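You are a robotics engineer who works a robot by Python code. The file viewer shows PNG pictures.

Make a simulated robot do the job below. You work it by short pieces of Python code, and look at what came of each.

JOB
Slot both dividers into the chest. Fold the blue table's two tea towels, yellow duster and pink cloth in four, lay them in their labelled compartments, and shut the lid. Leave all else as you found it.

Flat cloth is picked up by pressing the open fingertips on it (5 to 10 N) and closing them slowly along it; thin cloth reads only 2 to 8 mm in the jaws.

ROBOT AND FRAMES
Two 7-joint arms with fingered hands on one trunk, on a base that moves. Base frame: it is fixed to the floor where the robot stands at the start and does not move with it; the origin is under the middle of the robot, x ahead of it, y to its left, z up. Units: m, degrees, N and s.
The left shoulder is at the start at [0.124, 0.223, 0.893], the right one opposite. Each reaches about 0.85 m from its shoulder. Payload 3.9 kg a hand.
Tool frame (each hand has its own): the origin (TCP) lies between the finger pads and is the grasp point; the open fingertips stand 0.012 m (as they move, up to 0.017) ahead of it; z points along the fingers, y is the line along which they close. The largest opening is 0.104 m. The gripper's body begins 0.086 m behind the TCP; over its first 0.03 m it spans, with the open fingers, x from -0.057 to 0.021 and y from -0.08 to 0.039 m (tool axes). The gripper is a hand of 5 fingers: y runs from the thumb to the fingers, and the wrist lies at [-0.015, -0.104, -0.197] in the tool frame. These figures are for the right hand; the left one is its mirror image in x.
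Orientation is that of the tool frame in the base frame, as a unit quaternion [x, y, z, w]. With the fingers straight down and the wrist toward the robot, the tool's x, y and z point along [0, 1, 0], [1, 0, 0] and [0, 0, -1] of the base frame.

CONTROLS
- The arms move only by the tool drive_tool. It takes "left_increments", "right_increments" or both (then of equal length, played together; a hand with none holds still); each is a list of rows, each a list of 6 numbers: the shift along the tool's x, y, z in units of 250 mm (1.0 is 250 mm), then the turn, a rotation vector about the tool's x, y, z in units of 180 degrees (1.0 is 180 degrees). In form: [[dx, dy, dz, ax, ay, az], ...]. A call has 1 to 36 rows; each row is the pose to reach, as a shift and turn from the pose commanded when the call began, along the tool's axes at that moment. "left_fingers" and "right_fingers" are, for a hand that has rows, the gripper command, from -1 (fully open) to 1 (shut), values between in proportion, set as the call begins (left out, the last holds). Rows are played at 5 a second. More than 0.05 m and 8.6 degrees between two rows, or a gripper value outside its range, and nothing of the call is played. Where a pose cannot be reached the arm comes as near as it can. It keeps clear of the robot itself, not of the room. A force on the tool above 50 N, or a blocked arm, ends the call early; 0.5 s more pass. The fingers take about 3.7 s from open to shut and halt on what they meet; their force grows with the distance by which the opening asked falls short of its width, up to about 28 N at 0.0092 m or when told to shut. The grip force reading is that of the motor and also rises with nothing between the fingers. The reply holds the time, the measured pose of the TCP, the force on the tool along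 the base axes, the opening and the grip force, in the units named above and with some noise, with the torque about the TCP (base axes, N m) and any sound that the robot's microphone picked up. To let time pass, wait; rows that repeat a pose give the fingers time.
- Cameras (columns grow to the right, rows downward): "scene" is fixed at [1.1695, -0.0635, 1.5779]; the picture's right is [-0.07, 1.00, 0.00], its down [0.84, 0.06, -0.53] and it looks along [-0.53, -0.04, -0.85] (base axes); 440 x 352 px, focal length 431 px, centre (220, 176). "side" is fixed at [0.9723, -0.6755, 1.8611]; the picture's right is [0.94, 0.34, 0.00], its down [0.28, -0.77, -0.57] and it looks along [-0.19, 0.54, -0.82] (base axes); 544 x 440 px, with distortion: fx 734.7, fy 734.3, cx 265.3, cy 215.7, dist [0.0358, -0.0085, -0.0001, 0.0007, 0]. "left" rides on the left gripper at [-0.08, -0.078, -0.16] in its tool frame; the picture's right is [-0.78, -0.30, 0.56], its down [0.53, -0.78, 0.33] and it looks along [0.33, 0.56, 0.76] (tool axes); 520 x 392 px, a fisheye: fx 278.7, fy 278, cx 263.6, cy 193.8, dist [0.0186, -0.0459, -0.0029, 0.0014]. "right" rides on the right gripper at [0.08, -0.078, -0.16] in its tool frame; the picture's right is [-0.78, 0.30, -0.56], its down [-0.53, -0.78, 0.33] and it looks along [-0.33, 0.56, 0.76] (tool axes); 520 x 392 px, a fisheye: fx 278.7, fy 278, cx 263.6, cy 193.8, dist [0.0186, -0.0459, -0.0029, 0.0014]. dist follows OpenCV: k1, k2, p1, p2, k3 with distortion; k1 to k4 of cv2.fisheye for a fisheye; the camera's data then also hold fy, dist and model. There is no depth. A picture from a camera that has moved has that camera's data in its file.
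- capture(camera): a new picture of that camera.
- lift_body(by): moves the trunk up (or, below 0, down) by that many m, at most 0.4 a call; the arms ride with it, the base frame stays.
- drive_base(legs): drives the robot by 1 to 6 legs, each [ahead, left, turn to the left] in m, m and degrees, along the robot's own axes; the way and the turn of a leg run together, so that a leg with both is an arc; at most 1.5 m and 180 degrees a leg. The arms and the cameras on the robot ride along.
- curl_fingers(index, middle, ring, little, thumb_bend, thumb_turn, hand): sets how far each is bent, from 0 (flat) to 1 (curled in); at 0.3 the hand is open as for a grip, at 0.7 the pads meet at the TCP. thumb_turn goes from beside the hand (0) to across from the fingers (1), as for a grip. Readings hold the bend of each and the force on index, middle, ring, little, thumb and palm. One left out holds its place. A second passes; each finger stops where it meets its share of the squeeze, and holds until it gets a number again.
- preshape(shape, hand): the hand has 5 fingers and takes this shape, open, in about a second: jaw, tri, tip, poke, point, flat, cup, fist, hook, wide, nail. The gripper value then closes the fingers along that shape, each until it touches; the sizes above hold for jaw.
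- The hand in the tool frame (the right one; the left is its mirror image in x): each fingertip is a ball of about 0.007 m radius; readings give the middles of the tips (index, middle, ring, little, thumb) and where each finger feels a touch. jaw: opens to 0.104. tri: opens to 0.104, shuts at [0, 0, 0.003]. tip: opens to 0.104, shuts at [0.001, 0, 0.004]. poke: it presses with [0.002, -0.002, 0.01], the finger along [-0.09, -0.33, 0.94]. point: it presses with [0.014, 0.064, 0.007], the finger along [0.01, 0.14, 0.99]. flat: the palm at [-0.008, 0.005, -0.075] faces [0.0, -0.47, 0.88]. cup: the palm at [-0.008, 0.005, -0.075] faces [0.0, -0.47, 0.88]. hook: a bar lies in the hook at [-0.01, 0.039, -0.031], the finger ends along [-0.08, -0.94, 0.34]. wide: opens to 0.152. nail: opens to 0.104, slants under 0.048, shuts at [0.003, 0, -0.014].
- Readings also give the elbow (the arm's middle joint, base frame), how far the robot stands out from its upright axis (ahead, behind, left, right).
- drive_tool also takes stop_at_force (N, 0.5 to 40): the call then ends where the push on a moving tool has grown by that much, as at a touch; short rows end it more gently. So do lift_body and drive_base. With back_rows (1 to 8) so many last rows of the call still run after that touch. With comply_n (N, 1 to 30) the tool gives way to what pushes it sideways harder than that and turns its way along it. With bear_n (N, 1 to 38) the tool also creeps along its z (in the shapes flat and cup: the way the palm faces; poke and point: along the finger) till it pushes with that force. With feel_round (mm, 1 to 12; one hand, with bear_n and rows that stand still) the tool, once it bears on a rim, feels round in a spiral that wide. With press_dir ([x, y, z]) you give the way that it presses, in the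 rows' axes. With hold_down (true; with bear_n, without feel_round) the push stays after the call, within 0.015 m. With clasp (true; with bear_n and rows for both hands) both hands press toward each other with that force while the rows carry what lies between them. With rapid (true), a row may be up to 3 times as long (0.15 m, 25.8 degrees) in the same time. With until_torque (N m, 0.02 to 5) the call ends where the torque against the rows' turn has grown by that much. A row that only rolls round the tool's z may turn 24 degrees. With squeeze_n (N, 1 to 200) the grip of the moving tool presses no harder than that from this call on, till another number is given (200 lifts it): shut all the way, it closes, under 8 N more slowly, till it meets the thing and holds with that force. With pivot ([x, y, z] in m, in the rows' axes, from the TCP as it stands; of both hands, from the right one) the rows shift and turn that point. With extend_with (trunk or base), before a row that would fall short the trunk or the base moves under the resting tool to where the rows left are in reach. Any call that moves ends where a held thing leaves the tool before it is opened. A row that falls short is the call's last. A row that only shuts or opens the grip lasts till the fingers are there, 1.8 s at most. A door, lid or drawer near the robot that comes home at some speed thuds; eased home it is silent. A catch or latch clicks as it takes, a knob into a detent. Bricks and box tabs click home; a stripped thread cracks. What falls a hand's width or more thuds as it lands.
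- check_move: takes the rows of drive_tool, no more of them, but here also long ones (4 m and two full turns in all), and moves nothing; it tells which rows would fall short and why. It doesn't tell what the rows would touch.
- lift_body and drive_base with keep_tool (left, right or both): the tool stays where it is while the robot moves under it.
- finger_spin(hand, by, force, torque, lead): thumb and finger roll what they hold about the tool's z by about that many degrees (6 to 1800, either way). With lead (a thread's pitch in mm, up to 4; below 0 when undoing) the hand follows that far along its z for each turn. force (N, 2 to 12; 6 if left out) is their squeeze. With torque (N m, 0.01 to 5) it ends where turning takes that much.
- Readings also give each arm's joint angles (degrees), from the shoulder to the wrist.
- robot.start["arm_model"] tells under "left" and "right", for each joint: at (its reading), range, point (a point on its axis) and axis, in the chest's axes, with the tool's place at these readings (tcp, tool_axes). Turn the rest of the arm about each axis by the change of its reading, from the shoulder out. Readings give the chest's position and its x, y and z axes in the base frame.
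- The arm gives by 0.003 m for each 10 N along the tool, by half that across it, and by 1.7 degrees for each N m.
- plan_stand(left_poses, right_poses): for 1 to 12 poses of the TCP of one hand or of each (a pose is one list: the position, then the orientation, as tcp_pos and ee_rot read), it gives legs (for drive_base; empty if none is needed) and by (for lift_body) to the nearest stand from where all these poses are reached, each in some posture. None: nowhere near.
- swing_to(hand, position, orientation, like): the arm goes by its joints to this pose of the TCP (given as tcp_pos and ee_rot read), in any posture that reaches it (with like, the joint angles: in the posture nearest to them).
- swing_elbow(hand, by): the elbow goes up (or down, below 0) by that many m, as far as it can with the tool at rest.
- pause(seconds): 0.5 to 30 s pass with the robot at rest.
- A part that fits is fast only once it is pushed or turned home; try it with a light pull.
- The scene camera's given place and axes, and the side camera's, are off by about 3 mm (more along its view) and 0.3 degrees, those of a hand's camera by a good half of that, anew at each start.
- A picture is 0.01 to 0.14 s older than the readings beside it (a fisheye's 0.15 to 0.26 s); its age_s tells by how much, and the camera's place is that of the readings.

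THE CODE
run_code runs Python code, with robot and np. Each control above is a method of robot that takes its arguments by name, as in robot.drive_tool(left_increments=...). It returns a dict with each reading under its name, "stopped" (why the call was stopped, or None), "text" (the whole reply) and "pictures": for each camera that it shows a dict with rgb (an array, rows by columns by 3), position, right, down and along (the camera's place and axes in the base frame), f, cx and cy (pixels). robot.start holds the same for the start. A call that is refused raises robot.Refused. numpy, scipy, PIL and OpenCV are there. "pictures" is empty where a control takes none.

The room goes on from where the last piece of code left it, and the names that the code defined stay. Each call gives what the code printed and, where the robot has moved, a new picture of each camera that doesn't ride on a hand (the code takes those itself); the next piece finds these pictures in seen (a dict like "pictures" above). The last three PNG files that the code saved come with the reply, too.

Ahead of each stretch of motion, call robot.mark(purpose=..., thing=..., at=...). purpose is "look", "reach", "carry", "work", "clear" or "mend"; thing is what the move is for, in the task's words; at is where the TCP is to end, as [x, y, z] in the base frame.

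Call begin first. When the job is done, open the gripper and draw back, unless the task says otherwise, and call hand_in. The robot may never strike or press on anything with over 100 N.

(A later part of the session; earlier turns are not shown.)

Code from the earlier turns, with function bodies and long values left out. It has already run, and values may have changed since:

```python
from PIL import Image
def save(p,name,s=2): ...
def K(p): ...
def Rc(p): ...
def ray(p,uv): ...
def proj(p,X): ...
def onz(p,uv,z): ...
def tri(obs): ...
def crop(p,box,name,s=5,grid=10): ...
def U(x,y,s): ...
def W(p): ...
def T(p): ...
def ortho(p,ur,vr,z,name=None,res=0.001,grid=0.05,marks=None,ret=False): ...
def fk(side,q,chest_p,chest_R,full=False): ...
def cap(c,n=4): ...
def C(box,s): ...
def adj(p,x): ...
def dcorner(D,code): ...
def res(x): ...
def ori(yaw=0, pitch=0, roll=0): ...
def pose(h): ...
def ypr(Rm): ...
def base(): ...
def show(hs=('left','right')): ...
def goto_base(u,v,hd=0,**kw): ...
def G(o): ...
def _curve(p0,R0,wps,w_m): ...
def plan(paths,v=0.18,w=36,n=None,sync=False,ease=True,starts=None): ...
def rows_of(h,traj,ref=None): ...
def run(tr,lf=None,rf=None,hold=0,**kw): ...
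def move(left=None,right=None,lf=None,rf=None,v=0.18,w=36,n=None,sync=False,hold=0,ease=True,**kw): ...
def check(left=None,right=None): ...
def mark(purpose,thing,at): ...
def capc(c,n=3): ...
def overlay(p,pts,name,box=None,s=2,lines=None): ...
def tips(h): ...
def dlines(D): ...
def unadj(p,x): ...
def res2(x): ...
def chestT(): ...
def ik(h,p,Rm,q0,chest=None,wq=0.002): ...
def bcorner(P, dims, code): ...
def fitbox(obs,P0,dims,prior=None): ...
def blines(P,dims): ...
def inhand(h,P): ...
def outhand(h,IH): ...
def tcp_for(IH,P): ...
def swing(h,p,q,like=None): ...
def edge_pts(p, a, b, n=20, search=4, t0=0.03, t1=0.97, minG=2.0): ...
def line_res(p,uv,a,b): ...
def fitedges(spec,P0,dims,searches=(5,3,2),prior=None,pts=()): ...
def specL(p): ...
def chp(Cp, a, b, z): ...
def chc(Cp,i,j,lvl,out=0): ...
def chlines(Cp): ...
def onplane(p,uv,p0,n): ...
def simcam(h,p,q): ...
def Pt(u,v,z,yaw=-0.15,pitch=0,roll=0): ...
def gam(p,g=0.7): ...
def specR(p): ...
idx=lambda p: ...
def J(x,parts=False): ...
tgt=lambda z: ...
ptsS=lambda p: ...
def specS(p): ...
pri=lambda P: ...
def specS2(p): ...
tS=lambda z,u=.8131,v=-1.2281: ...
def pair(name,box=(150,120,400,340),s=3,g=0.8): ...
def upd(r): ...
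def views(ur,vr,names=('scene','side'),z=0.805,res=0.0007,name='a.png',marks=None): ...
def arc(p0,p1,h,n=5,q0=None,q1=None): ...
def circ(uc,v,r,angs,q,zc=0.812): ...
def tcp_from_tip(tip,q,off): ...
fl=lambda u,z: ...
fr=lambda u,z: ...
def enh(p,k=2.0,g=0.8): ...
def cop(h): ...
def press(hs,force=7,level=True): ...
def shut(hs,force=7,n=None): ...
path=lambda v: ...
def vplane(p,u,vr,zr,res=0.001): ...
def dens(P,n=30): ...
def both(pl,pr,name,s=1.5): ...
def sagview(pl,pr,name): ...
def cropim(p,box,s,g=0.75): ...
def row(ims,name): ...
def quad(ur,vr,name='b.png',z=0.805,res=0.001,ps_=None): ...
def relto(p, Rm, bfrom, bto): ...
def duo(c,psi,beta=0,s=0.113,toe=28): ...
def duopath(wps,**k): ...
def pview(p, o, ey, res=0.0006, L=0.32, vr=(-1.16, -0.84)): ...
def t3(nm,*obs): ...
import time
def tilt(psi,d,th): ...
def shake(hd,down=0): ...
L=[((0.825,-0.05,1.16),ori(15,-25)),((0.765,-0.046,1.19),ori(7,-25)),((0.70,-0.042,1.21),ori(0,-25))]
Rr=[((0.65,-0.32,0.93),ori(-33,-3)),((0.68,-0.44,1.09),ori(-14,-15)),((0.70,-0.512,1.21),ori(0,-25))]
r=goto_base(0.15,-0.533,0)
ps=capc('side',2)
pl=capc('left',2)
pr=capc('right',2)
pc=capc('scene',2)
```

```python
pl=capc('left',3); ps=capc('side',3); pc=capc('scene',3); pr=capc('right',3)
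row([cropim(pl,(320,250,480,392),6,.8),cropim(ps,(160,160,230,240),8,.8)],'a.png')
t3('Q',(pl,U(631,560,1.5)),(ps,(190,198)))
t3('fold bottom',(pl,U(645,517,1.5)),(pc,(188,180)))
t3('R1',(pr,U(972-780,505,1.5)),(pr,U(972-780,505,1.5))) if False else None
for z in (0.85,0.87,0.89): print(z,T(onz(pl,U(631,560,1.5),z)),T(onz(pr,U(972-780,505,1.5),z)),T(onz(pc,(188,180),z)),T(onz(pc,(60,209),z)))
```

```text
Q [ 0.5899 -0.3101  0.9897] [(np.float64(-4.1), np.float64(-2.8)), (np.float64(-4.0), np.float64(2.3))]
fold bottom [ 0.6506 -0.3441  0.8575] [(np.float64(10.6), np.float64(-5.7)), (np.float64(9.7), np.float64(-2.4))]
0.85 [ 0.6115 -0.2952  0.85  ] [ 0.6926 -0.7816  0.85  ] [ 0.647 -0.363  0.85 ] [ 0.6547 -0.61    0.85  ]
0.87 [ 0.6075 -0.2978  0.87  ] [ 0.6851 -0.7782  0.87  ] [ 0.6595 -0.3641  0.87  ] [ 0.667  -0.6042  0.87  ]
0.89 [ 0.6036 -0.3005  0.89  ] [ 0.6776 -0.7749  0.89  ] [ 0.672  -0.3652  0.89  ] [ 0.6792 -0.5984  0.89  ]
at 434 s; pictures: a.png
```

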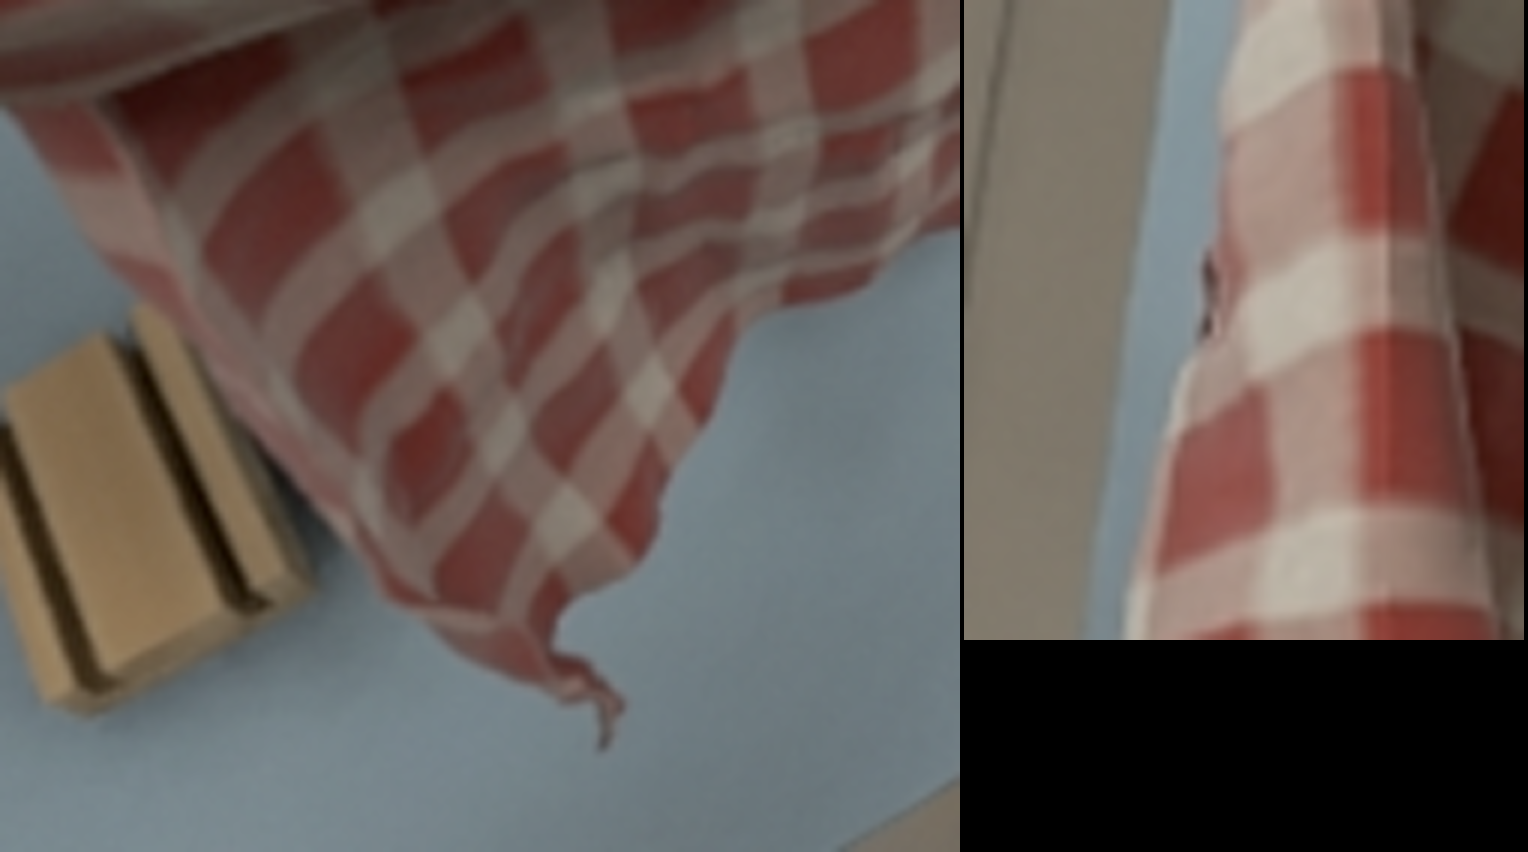

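```python
vl,vr_=-0.2795,-0.7865
pts=[(0.612,1.20,-22,0.022),(0.582,1.172,-18,0.04),(0.612,1.142,-14,0.036),(0.678,1.115,-10,0.018),(0.755,1.068,-5,0.004),(0.805,1.012,0,0),(0.797,0.978,0,0)]
L=[((u,vl+d,z),ori(0,p)) for u,z,p,d in pts]; Rr=[((u,vr_+d,z),ori(0,p)) for u,z,p,d in pts]
mark('work','red tea towel',Rr[-1][0])
r=move(L,Rr,v=0.12,sync=True)
show()
ps=capc('side',3); pl=capc('left',2); pr=capc('right',2); pc=capc('scene',2)
both(pl,pr,'a.png'); quad((0.53,0.88),(-0.87,-0.2),z=0.803)
```

```text
t 438.3 stopped: None | base [ 0.149  -0.5365  0.1   ] chest [ 0.1243 -0.5328  1.2113] [-0.325, 0.066]
  left [ 0.7974 -0.2781  0.9775] ypr [ 0.2  0.3 -0.2] F [0.4 0.1 0.3] M [-0.05  0.08 -0.01] open 0.0 ff [0.0, 0.0, 0.0, 0.0, 0.1, 0.1] 
     q [102.7, 36.4, -117.9, 72.1, 79.5, -43.8, 45.6] elb [ 0.4312 -0.1287  1.258 ]
  right [ 0.7978 -0.7855  0.9777] ypr [0.2 0.  0. ] F [-0.1  0.   0.1] M [0.   0.01 0.02] open 0.0 ff [0.0, 0.1, 0.0, 0.0, 0.0, 0.1] 
     q [86.9, 39.6, -89.3, 72.5, 64.6, -56.9, 40.2] elb [ 0.4261 -0.9491  1.192 ]
at 438 s; pictures: scene, side, a.png, b.png
```

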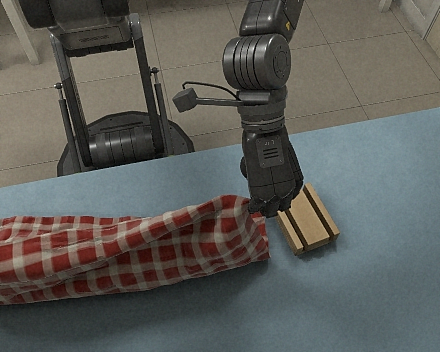

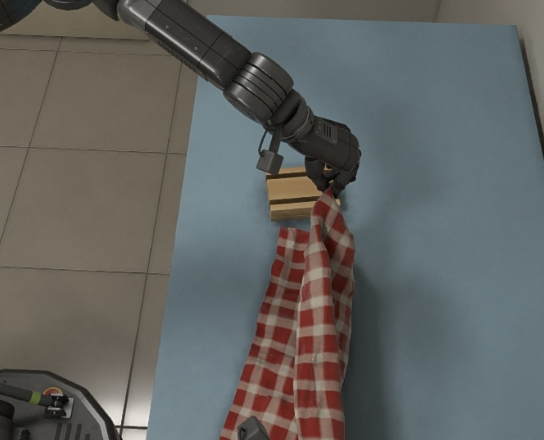

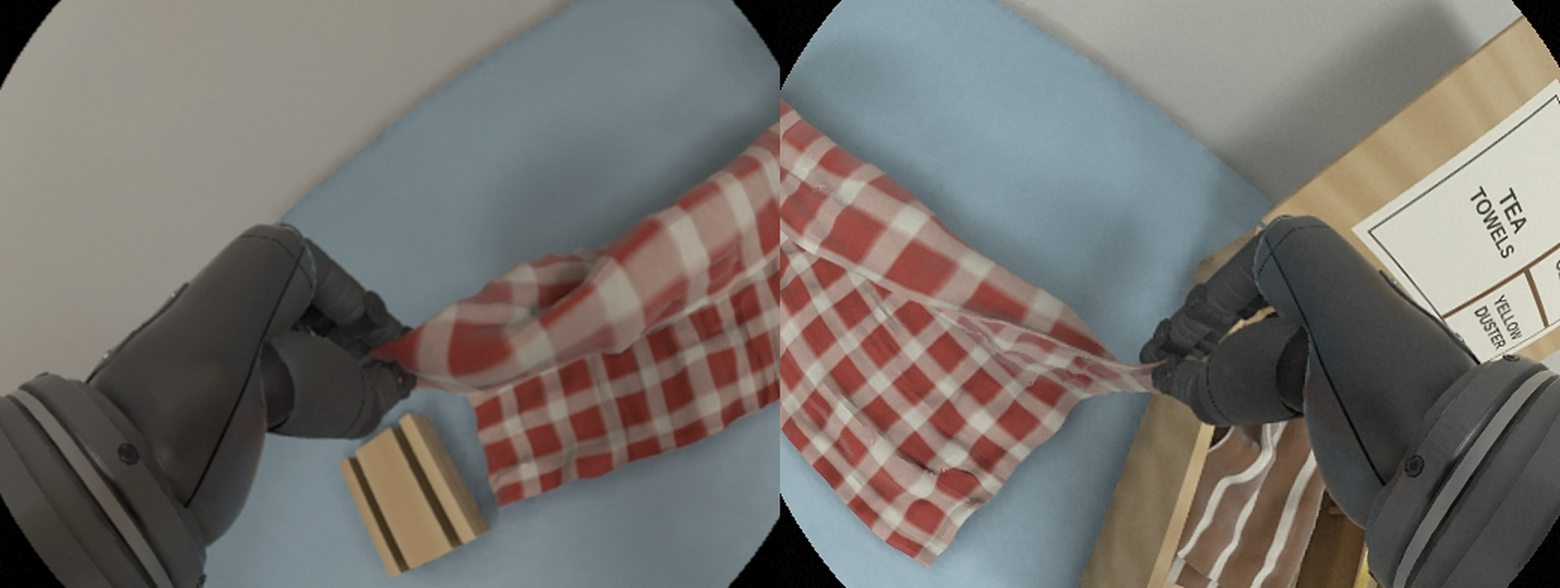

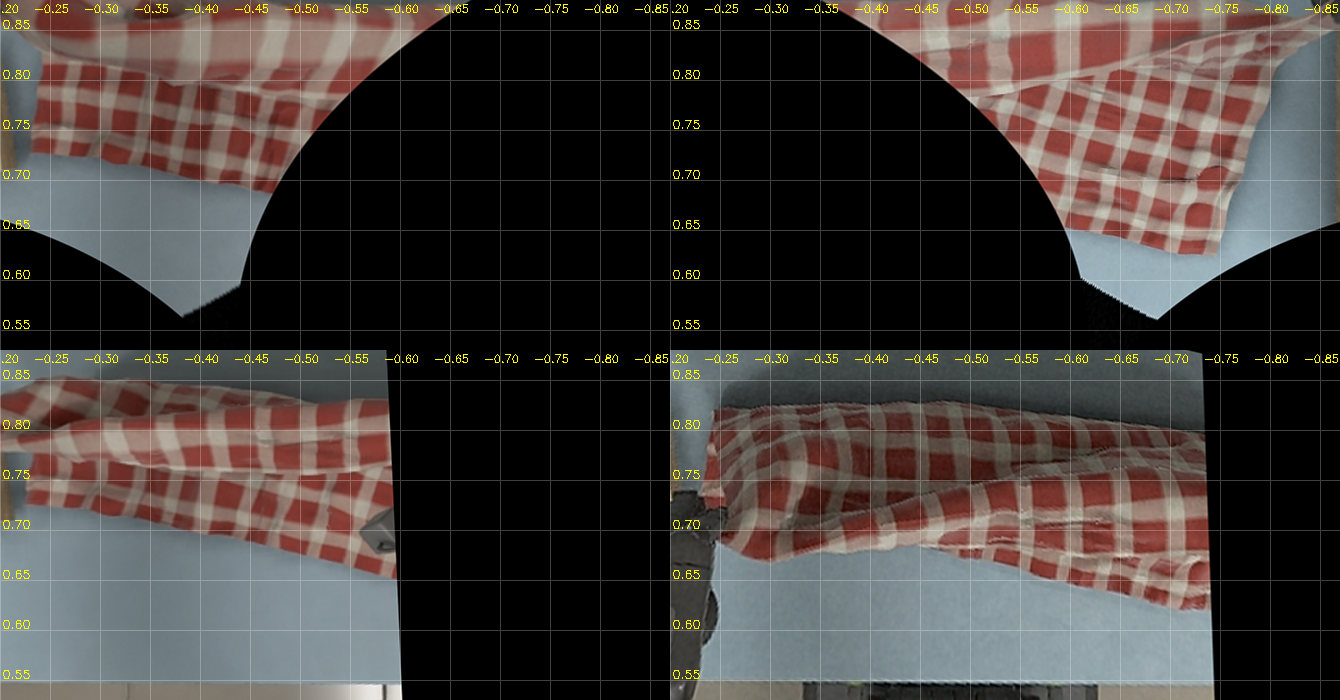

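```python
L=[((0.85,-0.279,0.955),ori(-8,-10)),((0.893,-0.28,0.922),ori(-12,-17)),((0.842,-0.272,0.908),ori(-18,-10)),((0.798,-0.265,0.872),ori(-24,-4)),((0.782,-0.262,0.85),ori(-26,0))]
Rr=[((0.80,-0.78,0.977),ori(-4,0)),((0.795,-0.772,0.972),ori(-8,-3)),((0.722,-0.757,0.947),ori(-11,-10)),((0.664,-0.746,0.892),ori(-11,-16)),((0.648,-0.743,0.855),ori(-11,-20))]
r=check(L,Rr)
if 'every row' in r['text']:
    mark('work','red tea towel',Rr[-1][0])
    r=move(L,Rr,v=0.09,sync=True); show()
    ps=capc('side',3); pl=capc('left',2); pr=capc('right',2); pc=capc('scene',2)
    both(pl,pr,'a.png'); quad((0.58,0.95),(-0.87,-0.2),z=0.81)
```

```text
every row is in reach
left fingertips at the last pose, as now bent (base frame): [[0.826, -0.029, 0.846], [0.827, -0.011, 0.846], [0.829, 0.006, 0.85], [0.834, 0.019, 0.862], [0.826, -0.02, 0.849]]
right fingertips at the last pose, as now bent (base frame): [[0.839, -0.514, 0.853], [0.843, -0.529, 0.853], [0.839, -0.548, 0.855], [0.838, -0.564, 0.868], [0.834, -0.524, 0.853]]
t 442.9 stopped: None | base [ 0.149  -0.5365  0.1   ] chest [ 0.1236 -0.5326  1.2108] [-0.325, 0.066]
  left [ 0.7829 -0.2621  0.8503] ypr [-26.   -0.2  -0.1] F [0.2 0.3 0.4] M [-0.03  0.04  0.  ] open 0.0 ff [0.0, 0.0, 0.0, 0.0, 0.0, 0.1] 
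     q [81.6, 38.6, -105.5, 59.7, 100.3, -30.8, -8.9] elb [ 0.4244 -0.1203  1.162 ]
  right [ 0.6472 -0.7421  0.8549] ypr [-10.9 -20.   -0.3] F [-1.  -0.1  0. ] M [-0.   -0.08  0.05] open 0.0 ff [0.1, 0.0, 0.1, 0.1, 0.0, 0.2] 
     q [68.3, 48.1, -102.4, 113.4, 2.9, -73.8, 103.0] elb [ 0.3752 -0.9858  1.117 ]
at 443 s; pictures: scene, side, a.png, b.png
```

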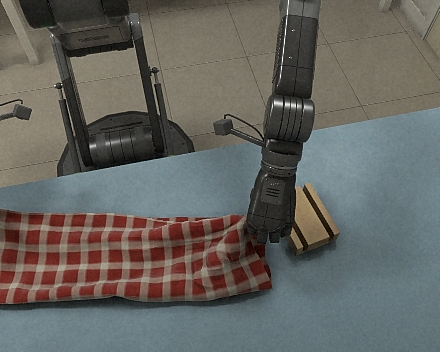

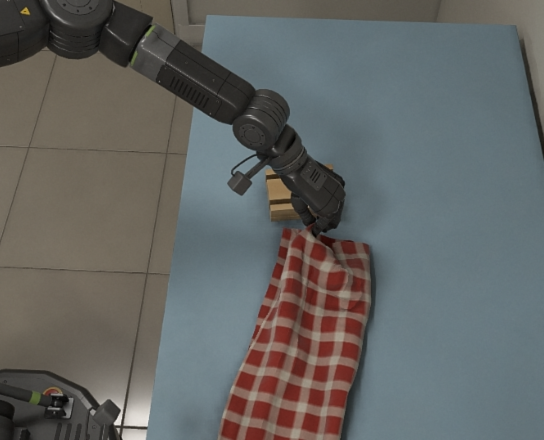

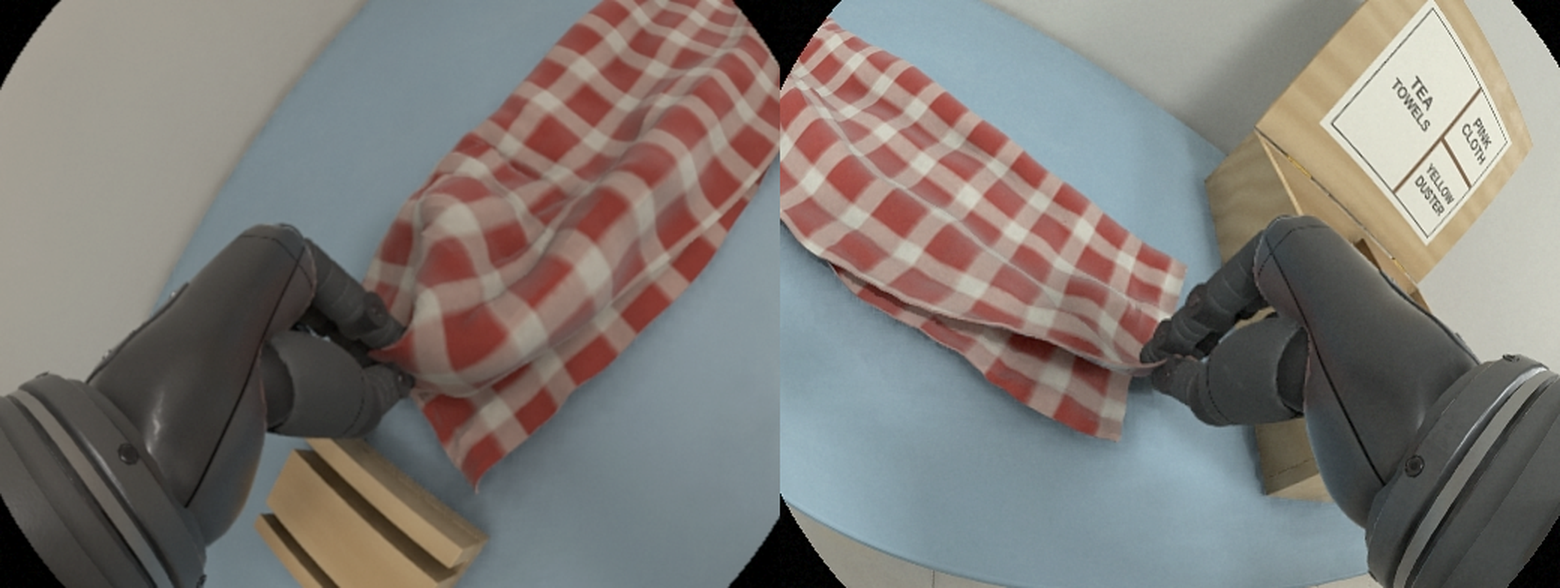

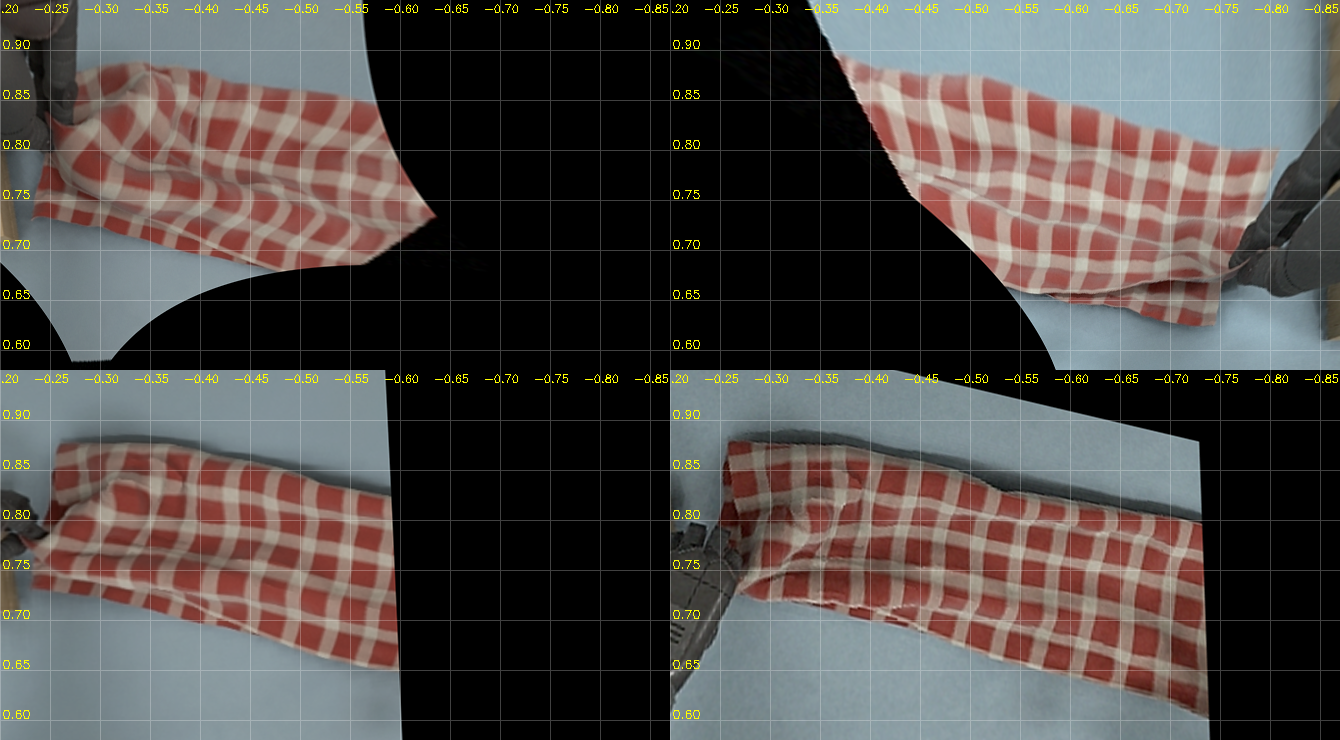

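```python
mark('work','red tea towel',(0.643,-0.743,0.828))
r=move([((0.770,-0.262,0.832),ori(-26,0))],[((0.643,-0.743,0.828),ori(-11,-20))],n=3)
mark('clear','red tea towel',(0.63,-0.745,0.92))
r=move([((0.769,-0.262,0.834),ori(-26,0))],[((0.641,-0.743,0.83),ori(-11,-20))],n=5,lf=G(0.035),rf=G(0.035))
r=move([((0.768,-0.262,0.865),ori(-26,0)),((0.75,-0.28,0.93),ori(-15,0))],[((0.632,-0.744,0.86),ori(-11,-14)),((0.63,-0.745,0.93),ori(0,0))],v=0.12,sync=True,lf=G(0.05),rf=G(0.05))
show()
ps=capc('side',3); pl=capc('left',2); pr=capc('right',2); pc=capc('scene',2)
both(pl,pr,'a.png'); quad((0.58,0.95),(-0.87,-0.2),z=0.81)
```

```text
t 448.0 stopped: None | base [ 0.149  -0.5365  0.1   ] chest [ 0.1233 -0.5329  1.2116] [-0.325, 0.066]
  left [ 0.7498 -0.2796  0.9306] ypr [-15.3   0.1  -0.1] F [-0.2  0.4  0.3] M [-0.04 -0.01 -0.03] open 0.0492 ff [0.0, 0.1, 0.1, 0.0, 0.0, 0.1] 
     q [98.0, 44.5, -116.6, 81.8, 78.8, -35.7, 31.9] elb [ 0.4066 -0.0929  1.233 ]
  right [ 0.63   -0.7447  0.9299] ypr [-0.2 -0.2  0.1] F [-0.2 -0.  -0.1] M [-0.01 -0.04  0.  ] open 0.0492 ff [0.0, 0.0, 0.0, 0.1, 0.1, 0.1] 
     q [83.9, 54.9, -97.3, 115.4, 44.6, -65.1, 73.0] elb [ 0.3651 -1.012   1.184 ]
at 448 s; pictures: scene, side, a.png, b.png
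```

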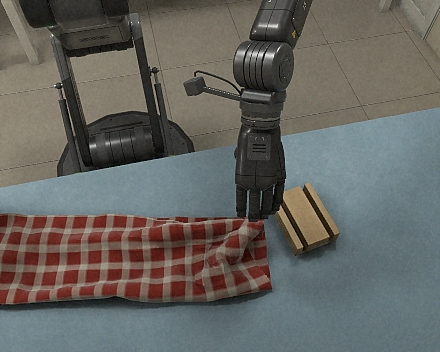

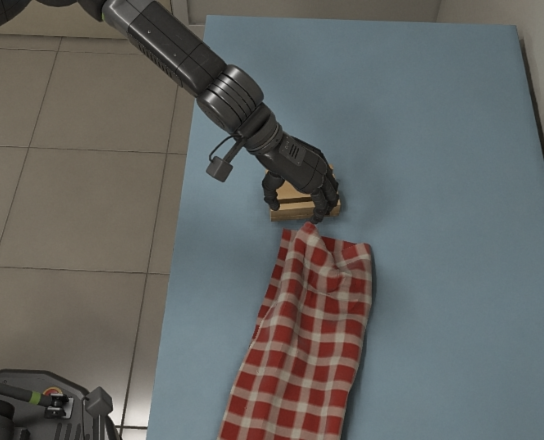

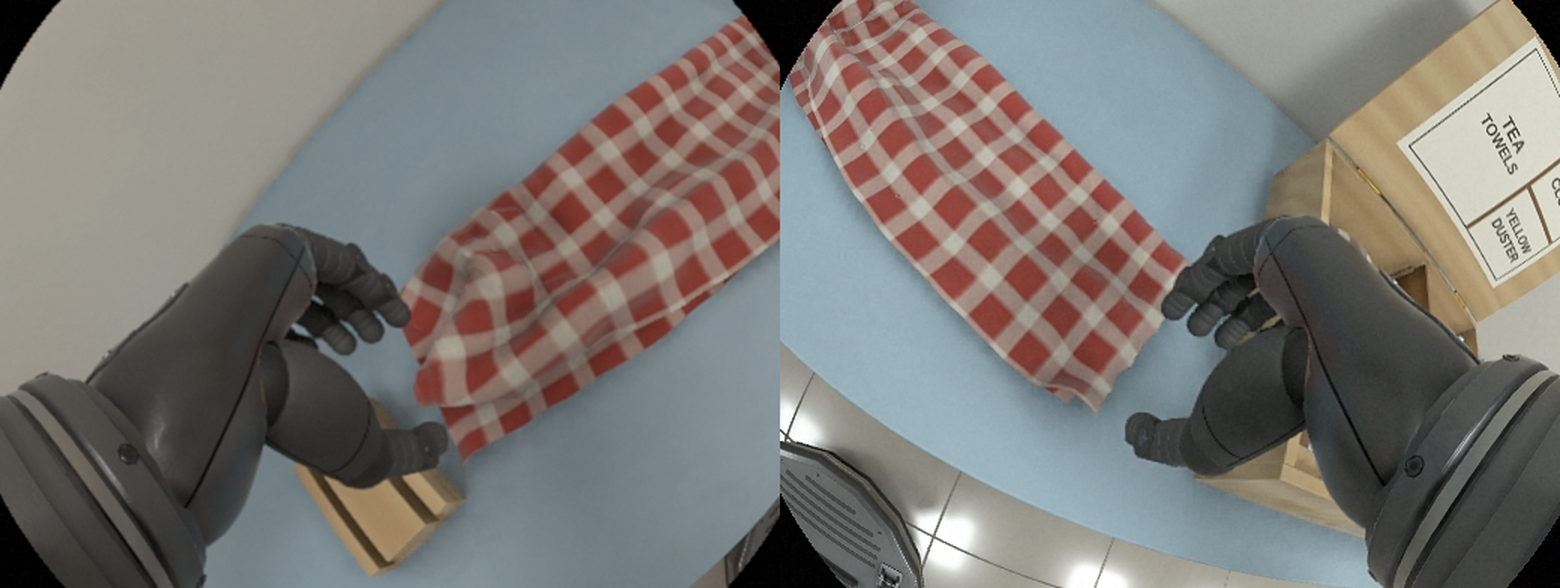

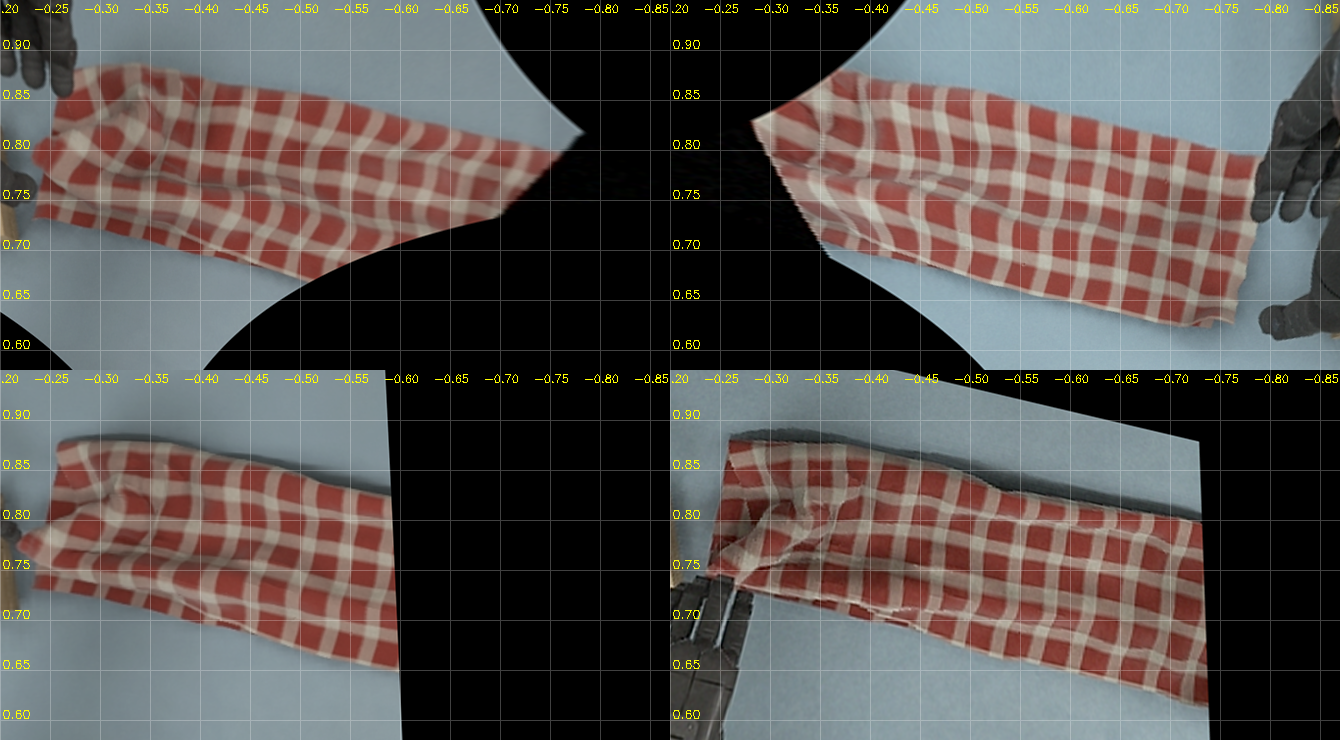

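```python
pl=capc('left',6); ps=capc('side',6); pc=capc('scene',6)
crop(gam(pl,.75),(255,130,425,320),'a.png',6)
row([cropim(ps,(262,210,382,320),7,.8),cropim(pc,(180,200,290,310),7,.75)],'b.png')
```

```text
at 448 s; pictures: a.png, b.png
```

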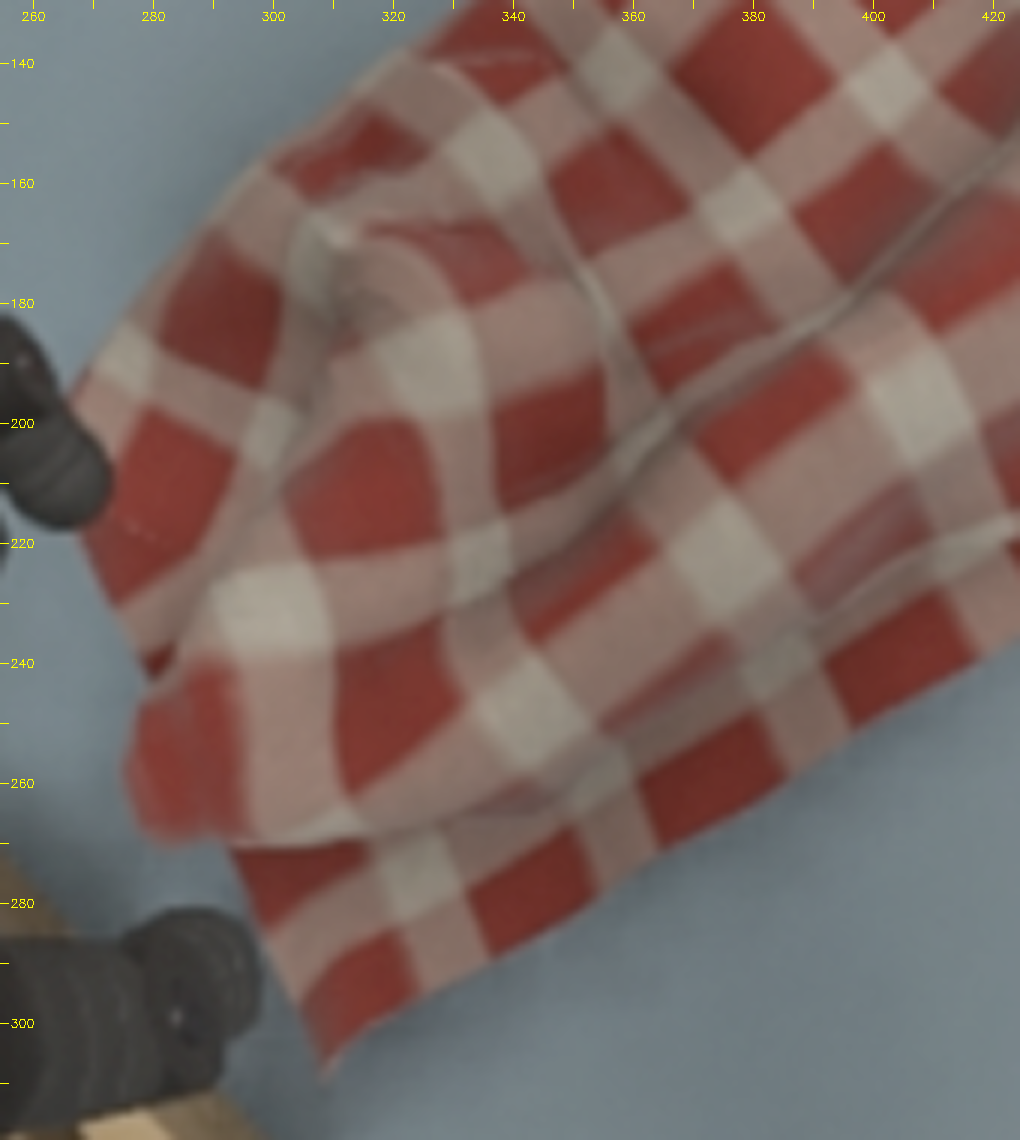

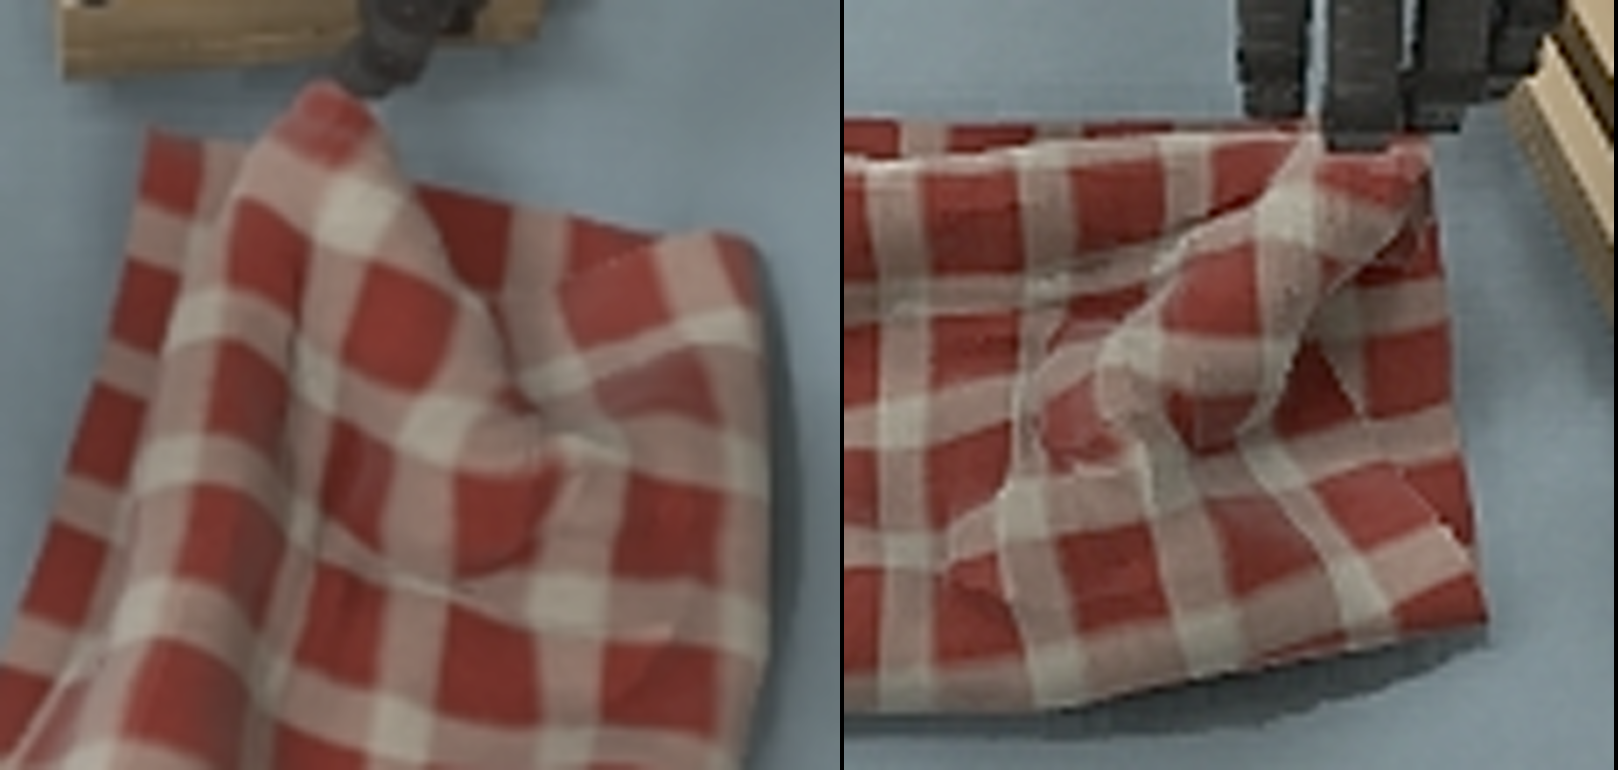

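```python
cl=C((255,130),6); cs=C((262,210),7); cc=C((180,200),7)
t3('tip',(pl,cl(135,800)),(ps,cs(318,84)),(pc,cc(1425-844,150)))
t3('sq21',(pl,cl(270,610)),(ps,cs(358,212)),(pc,cc(1288-844,205)))
t3('sq32',(pl,cl(432,365)),(ps,cs(450,425)),(pc,cc(1130-844,350)))
t3('sq12',(pl,cl(535,710)),(ps,cs(200,320)))
t3('Q',(pl,cl(325,1075)),(ps,cs(150,128)))
t3('fold corner',(ps,cs(745,238)),(pc,cc(1485-844,620)))
t3('stand corner near',(ps,cs(63,80)),(pl,U(465,500,1.5)))
print(T(onz(ps,cs(63,80),0.80)),T(onz(ps,cs(545,38),0.80)))
```

```text
tip [ 0.7718 -0.2507  0.8608] [(np.float64(-0.7), np.float64(1.9)), (np.float64(0.5), np.float64(-0.5)), (np.float64(-1.3), np.float64(0.5))]
sq21 [ 0.7798 -0.2885  0.863 ] [(np.float64(-1.4), np.float64(0.6)), (np.float64(-0.4), np.float64(0.1)), (np.float64(-0.6), np.float64(0.4))]
sq32 [ 0.8014 -0.334   0.8444] [(np.float64(-1.3), np.float64(-0.4)), (np.float64(-0.8), np.float64(0.5)), (np.float64(0.1), np.float64(0.1))]
sq12 [ 0.7445 -0.3075  0.8431] [(np.float64(-1.0), np.float64(-0.2)), (np.float64(-0.5), np.float64(0.4))]
Q [ 0.7317 -0.2316  0.8084] [(np.float64(-0.5), np.float64(-0.1)), (np.float64(-0.2), np.float64(0.2))]
fold corner [ 0.8777 -0.2577  0.808 ] [(np.float64(0.8), np.float64(0.8)), (np.float64(0.5), np.float64(-1.0))]
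stand corner near [ 0.71   -0.2136  0.802 ] [(np.float64(-0.1), np.float64(0.1)), (np.float64(-0.2), np.float64(-0.0))]
[ 0.7101 -0.2121  0.8   ] [ 0.8298 -0.194   0.8   ]
at 448 s; pictures: none, as the robot has not moved
```

```python
pc=capc('scene',16)
crop(gam(pc,.6),(228,212,280,270),'a.png',16)
Image.fromarray(ortho(gam(pc,.6),(0.72,0.89),(-0.36,-0.21),0.81,None,res=0.0002,grid=0.02)).save('b.png')
```

```text
at 448 s; pictures: a.png, b.png
```

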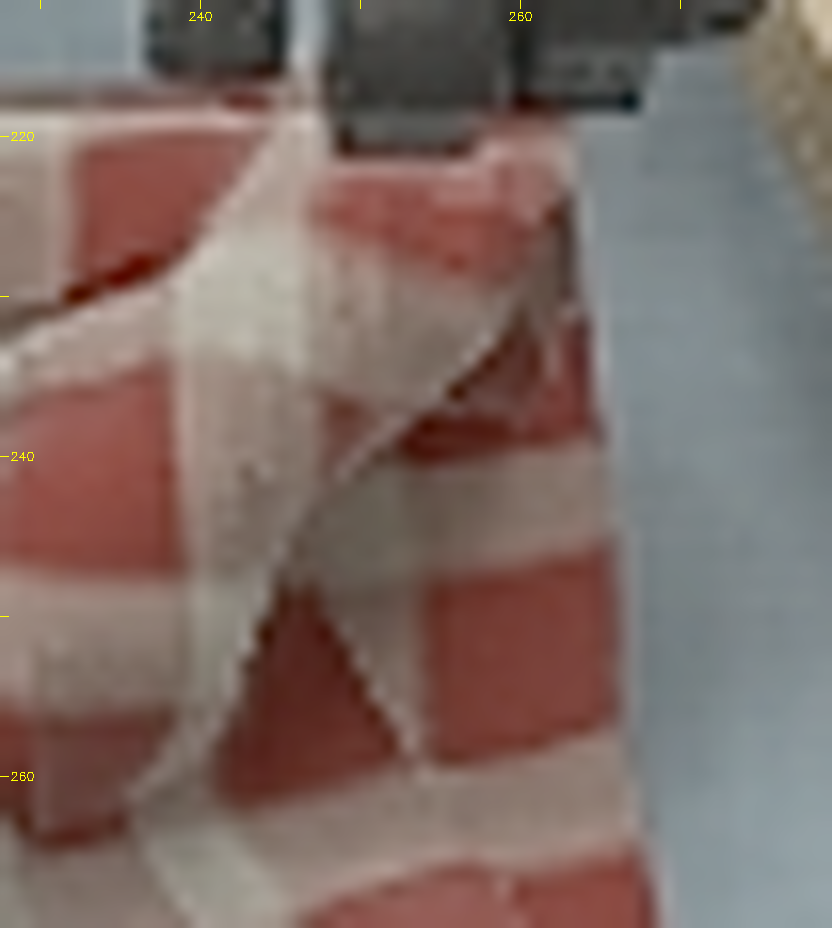

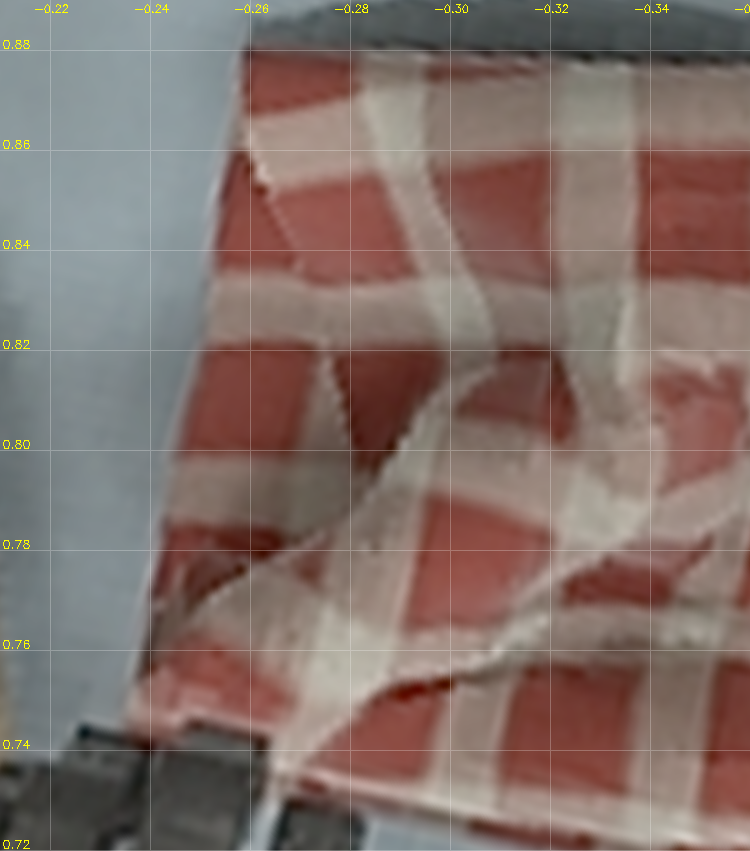

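```python
g=np.array([0.772,-0.267,0.852]); q=ori(-15,0)
mark('mend','red tea towel',g)
r=move(left=[(g+[-0.002,0,0.03],q),(g,q)],v=0.1,lf=G(0.042))
pl=capc('left',2); i1=cropim(pl,(200,150,400,350),4,.8)
r=upd(robot.drive_tool(left_increments=[[0]*6],left_fingers=1)); show(['left'])
pl=capc('left',2); row([i1,cropim(pl,(200,150,400,350),4,.8)],'a.png')
```

```text
t 452.3 stopped: None | base [ 0.149  -0.5365  0.1   ] chest [ 0.1234 -0.5329  1.2116] [-0.325, 0.066]
  left [ 0.7717 -0.2678  0.8514] ypr [-14.7   0.3  -0.2] F [0.  0.1 0.4] M [-0.02  0.03 -0.01] open 0.0 ff [0.0, 0.0, 0.0, 0.0, 0.1, 0.1] 
     q [86.7, 39.2, -114.6, 68.3, 81.1, -28.3, 25.2] elb [ 0.4246 -0.1162  1.184 ]
at 453 s; pictures: scene, side, a.png
```

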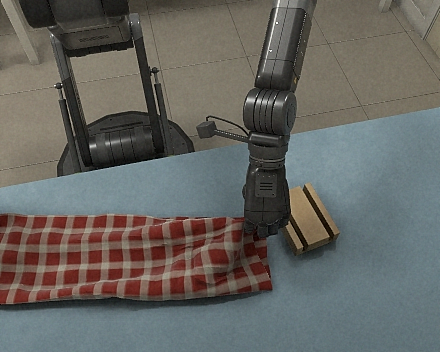

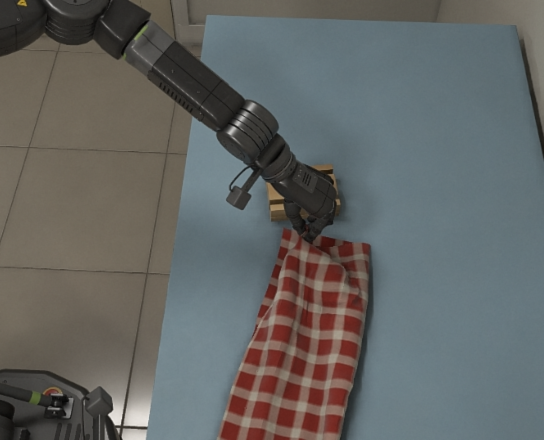

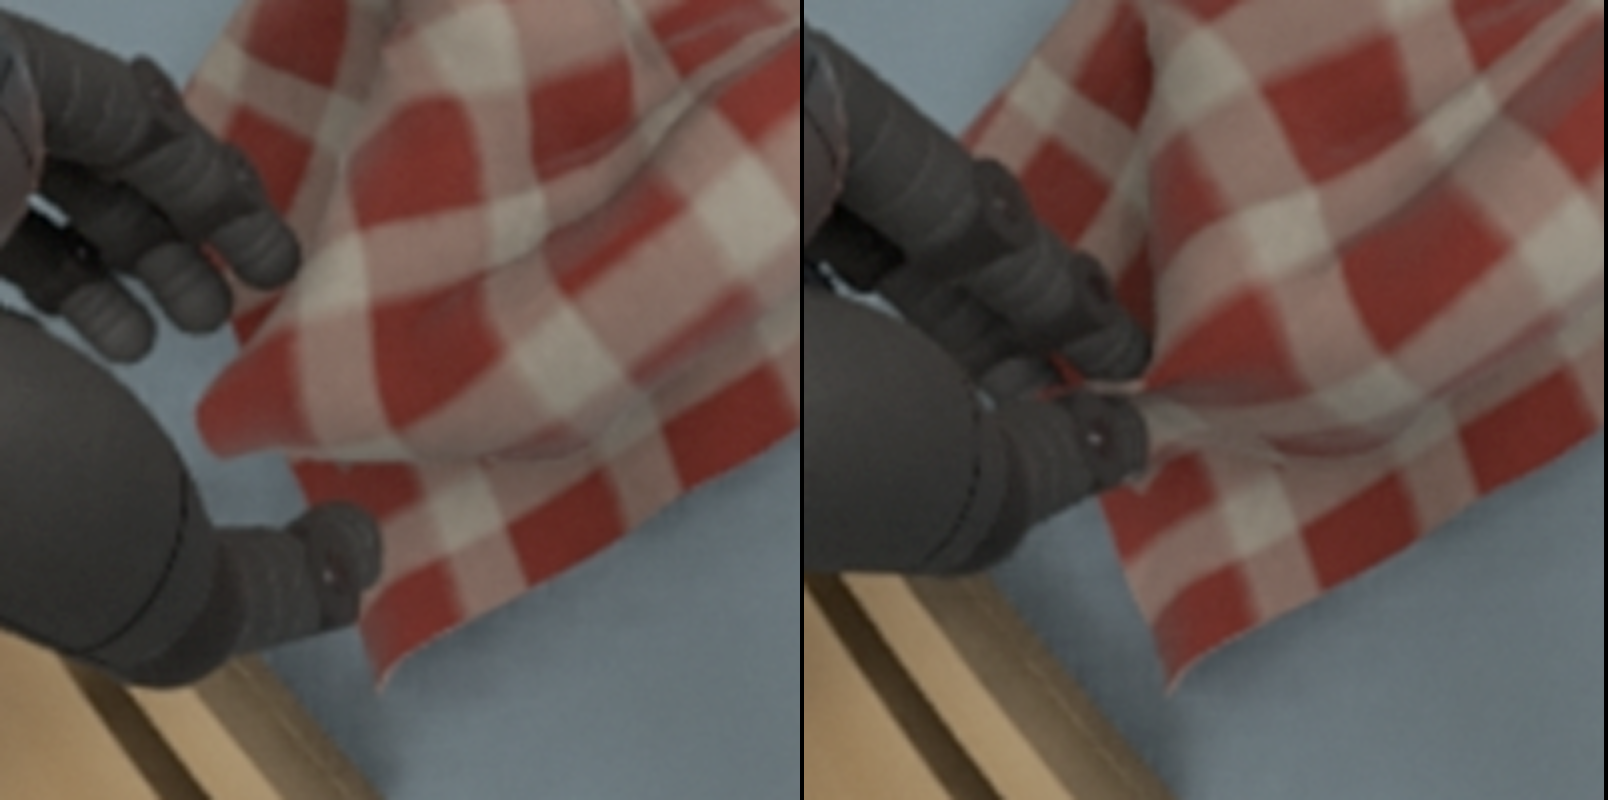

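```python
mark('mend','red tea towel',(0.765,-0.264,0.828))
r=move(left=[((0.752,-0.264,0.863),ori(-15,15)),((0.736,-0.261,0.856),ori(-15,27)),((0.742,-0.262,0.84),ori(-15,30))],v=0.06,w=30); show(['left'])
pl=capc('left',2); ps=capc('side',2); row([cropim(pl,(200,150,420,370),4,.8),cropim(ps,(250,200,380,330),6,.8)],'a.png')
```

```text
t 454.6 stopped: None | base [ 0.149  -0.5365  0.1   ] chest [ 0.1238 -0.5333  1.2111] [-0.325, 0.066]
  left [ 0.7421 -0.2624  0.8401] ypr [-15.2  29.7  -0.4] F [ 0.4 -0.1  0.7] M [ 0.03  0.   -0.01] open 0.0 ff [0.0, 0.0, 0.1, 0.0, 0.0, 0.0] 
     q [83.1, 22.3, -110.3, 36.7, 105.3, -62.9, -2.2] elb [ 0.4672 -0.2024  1.162 ]
at 455 s; pictures: scene, side, a.png
```

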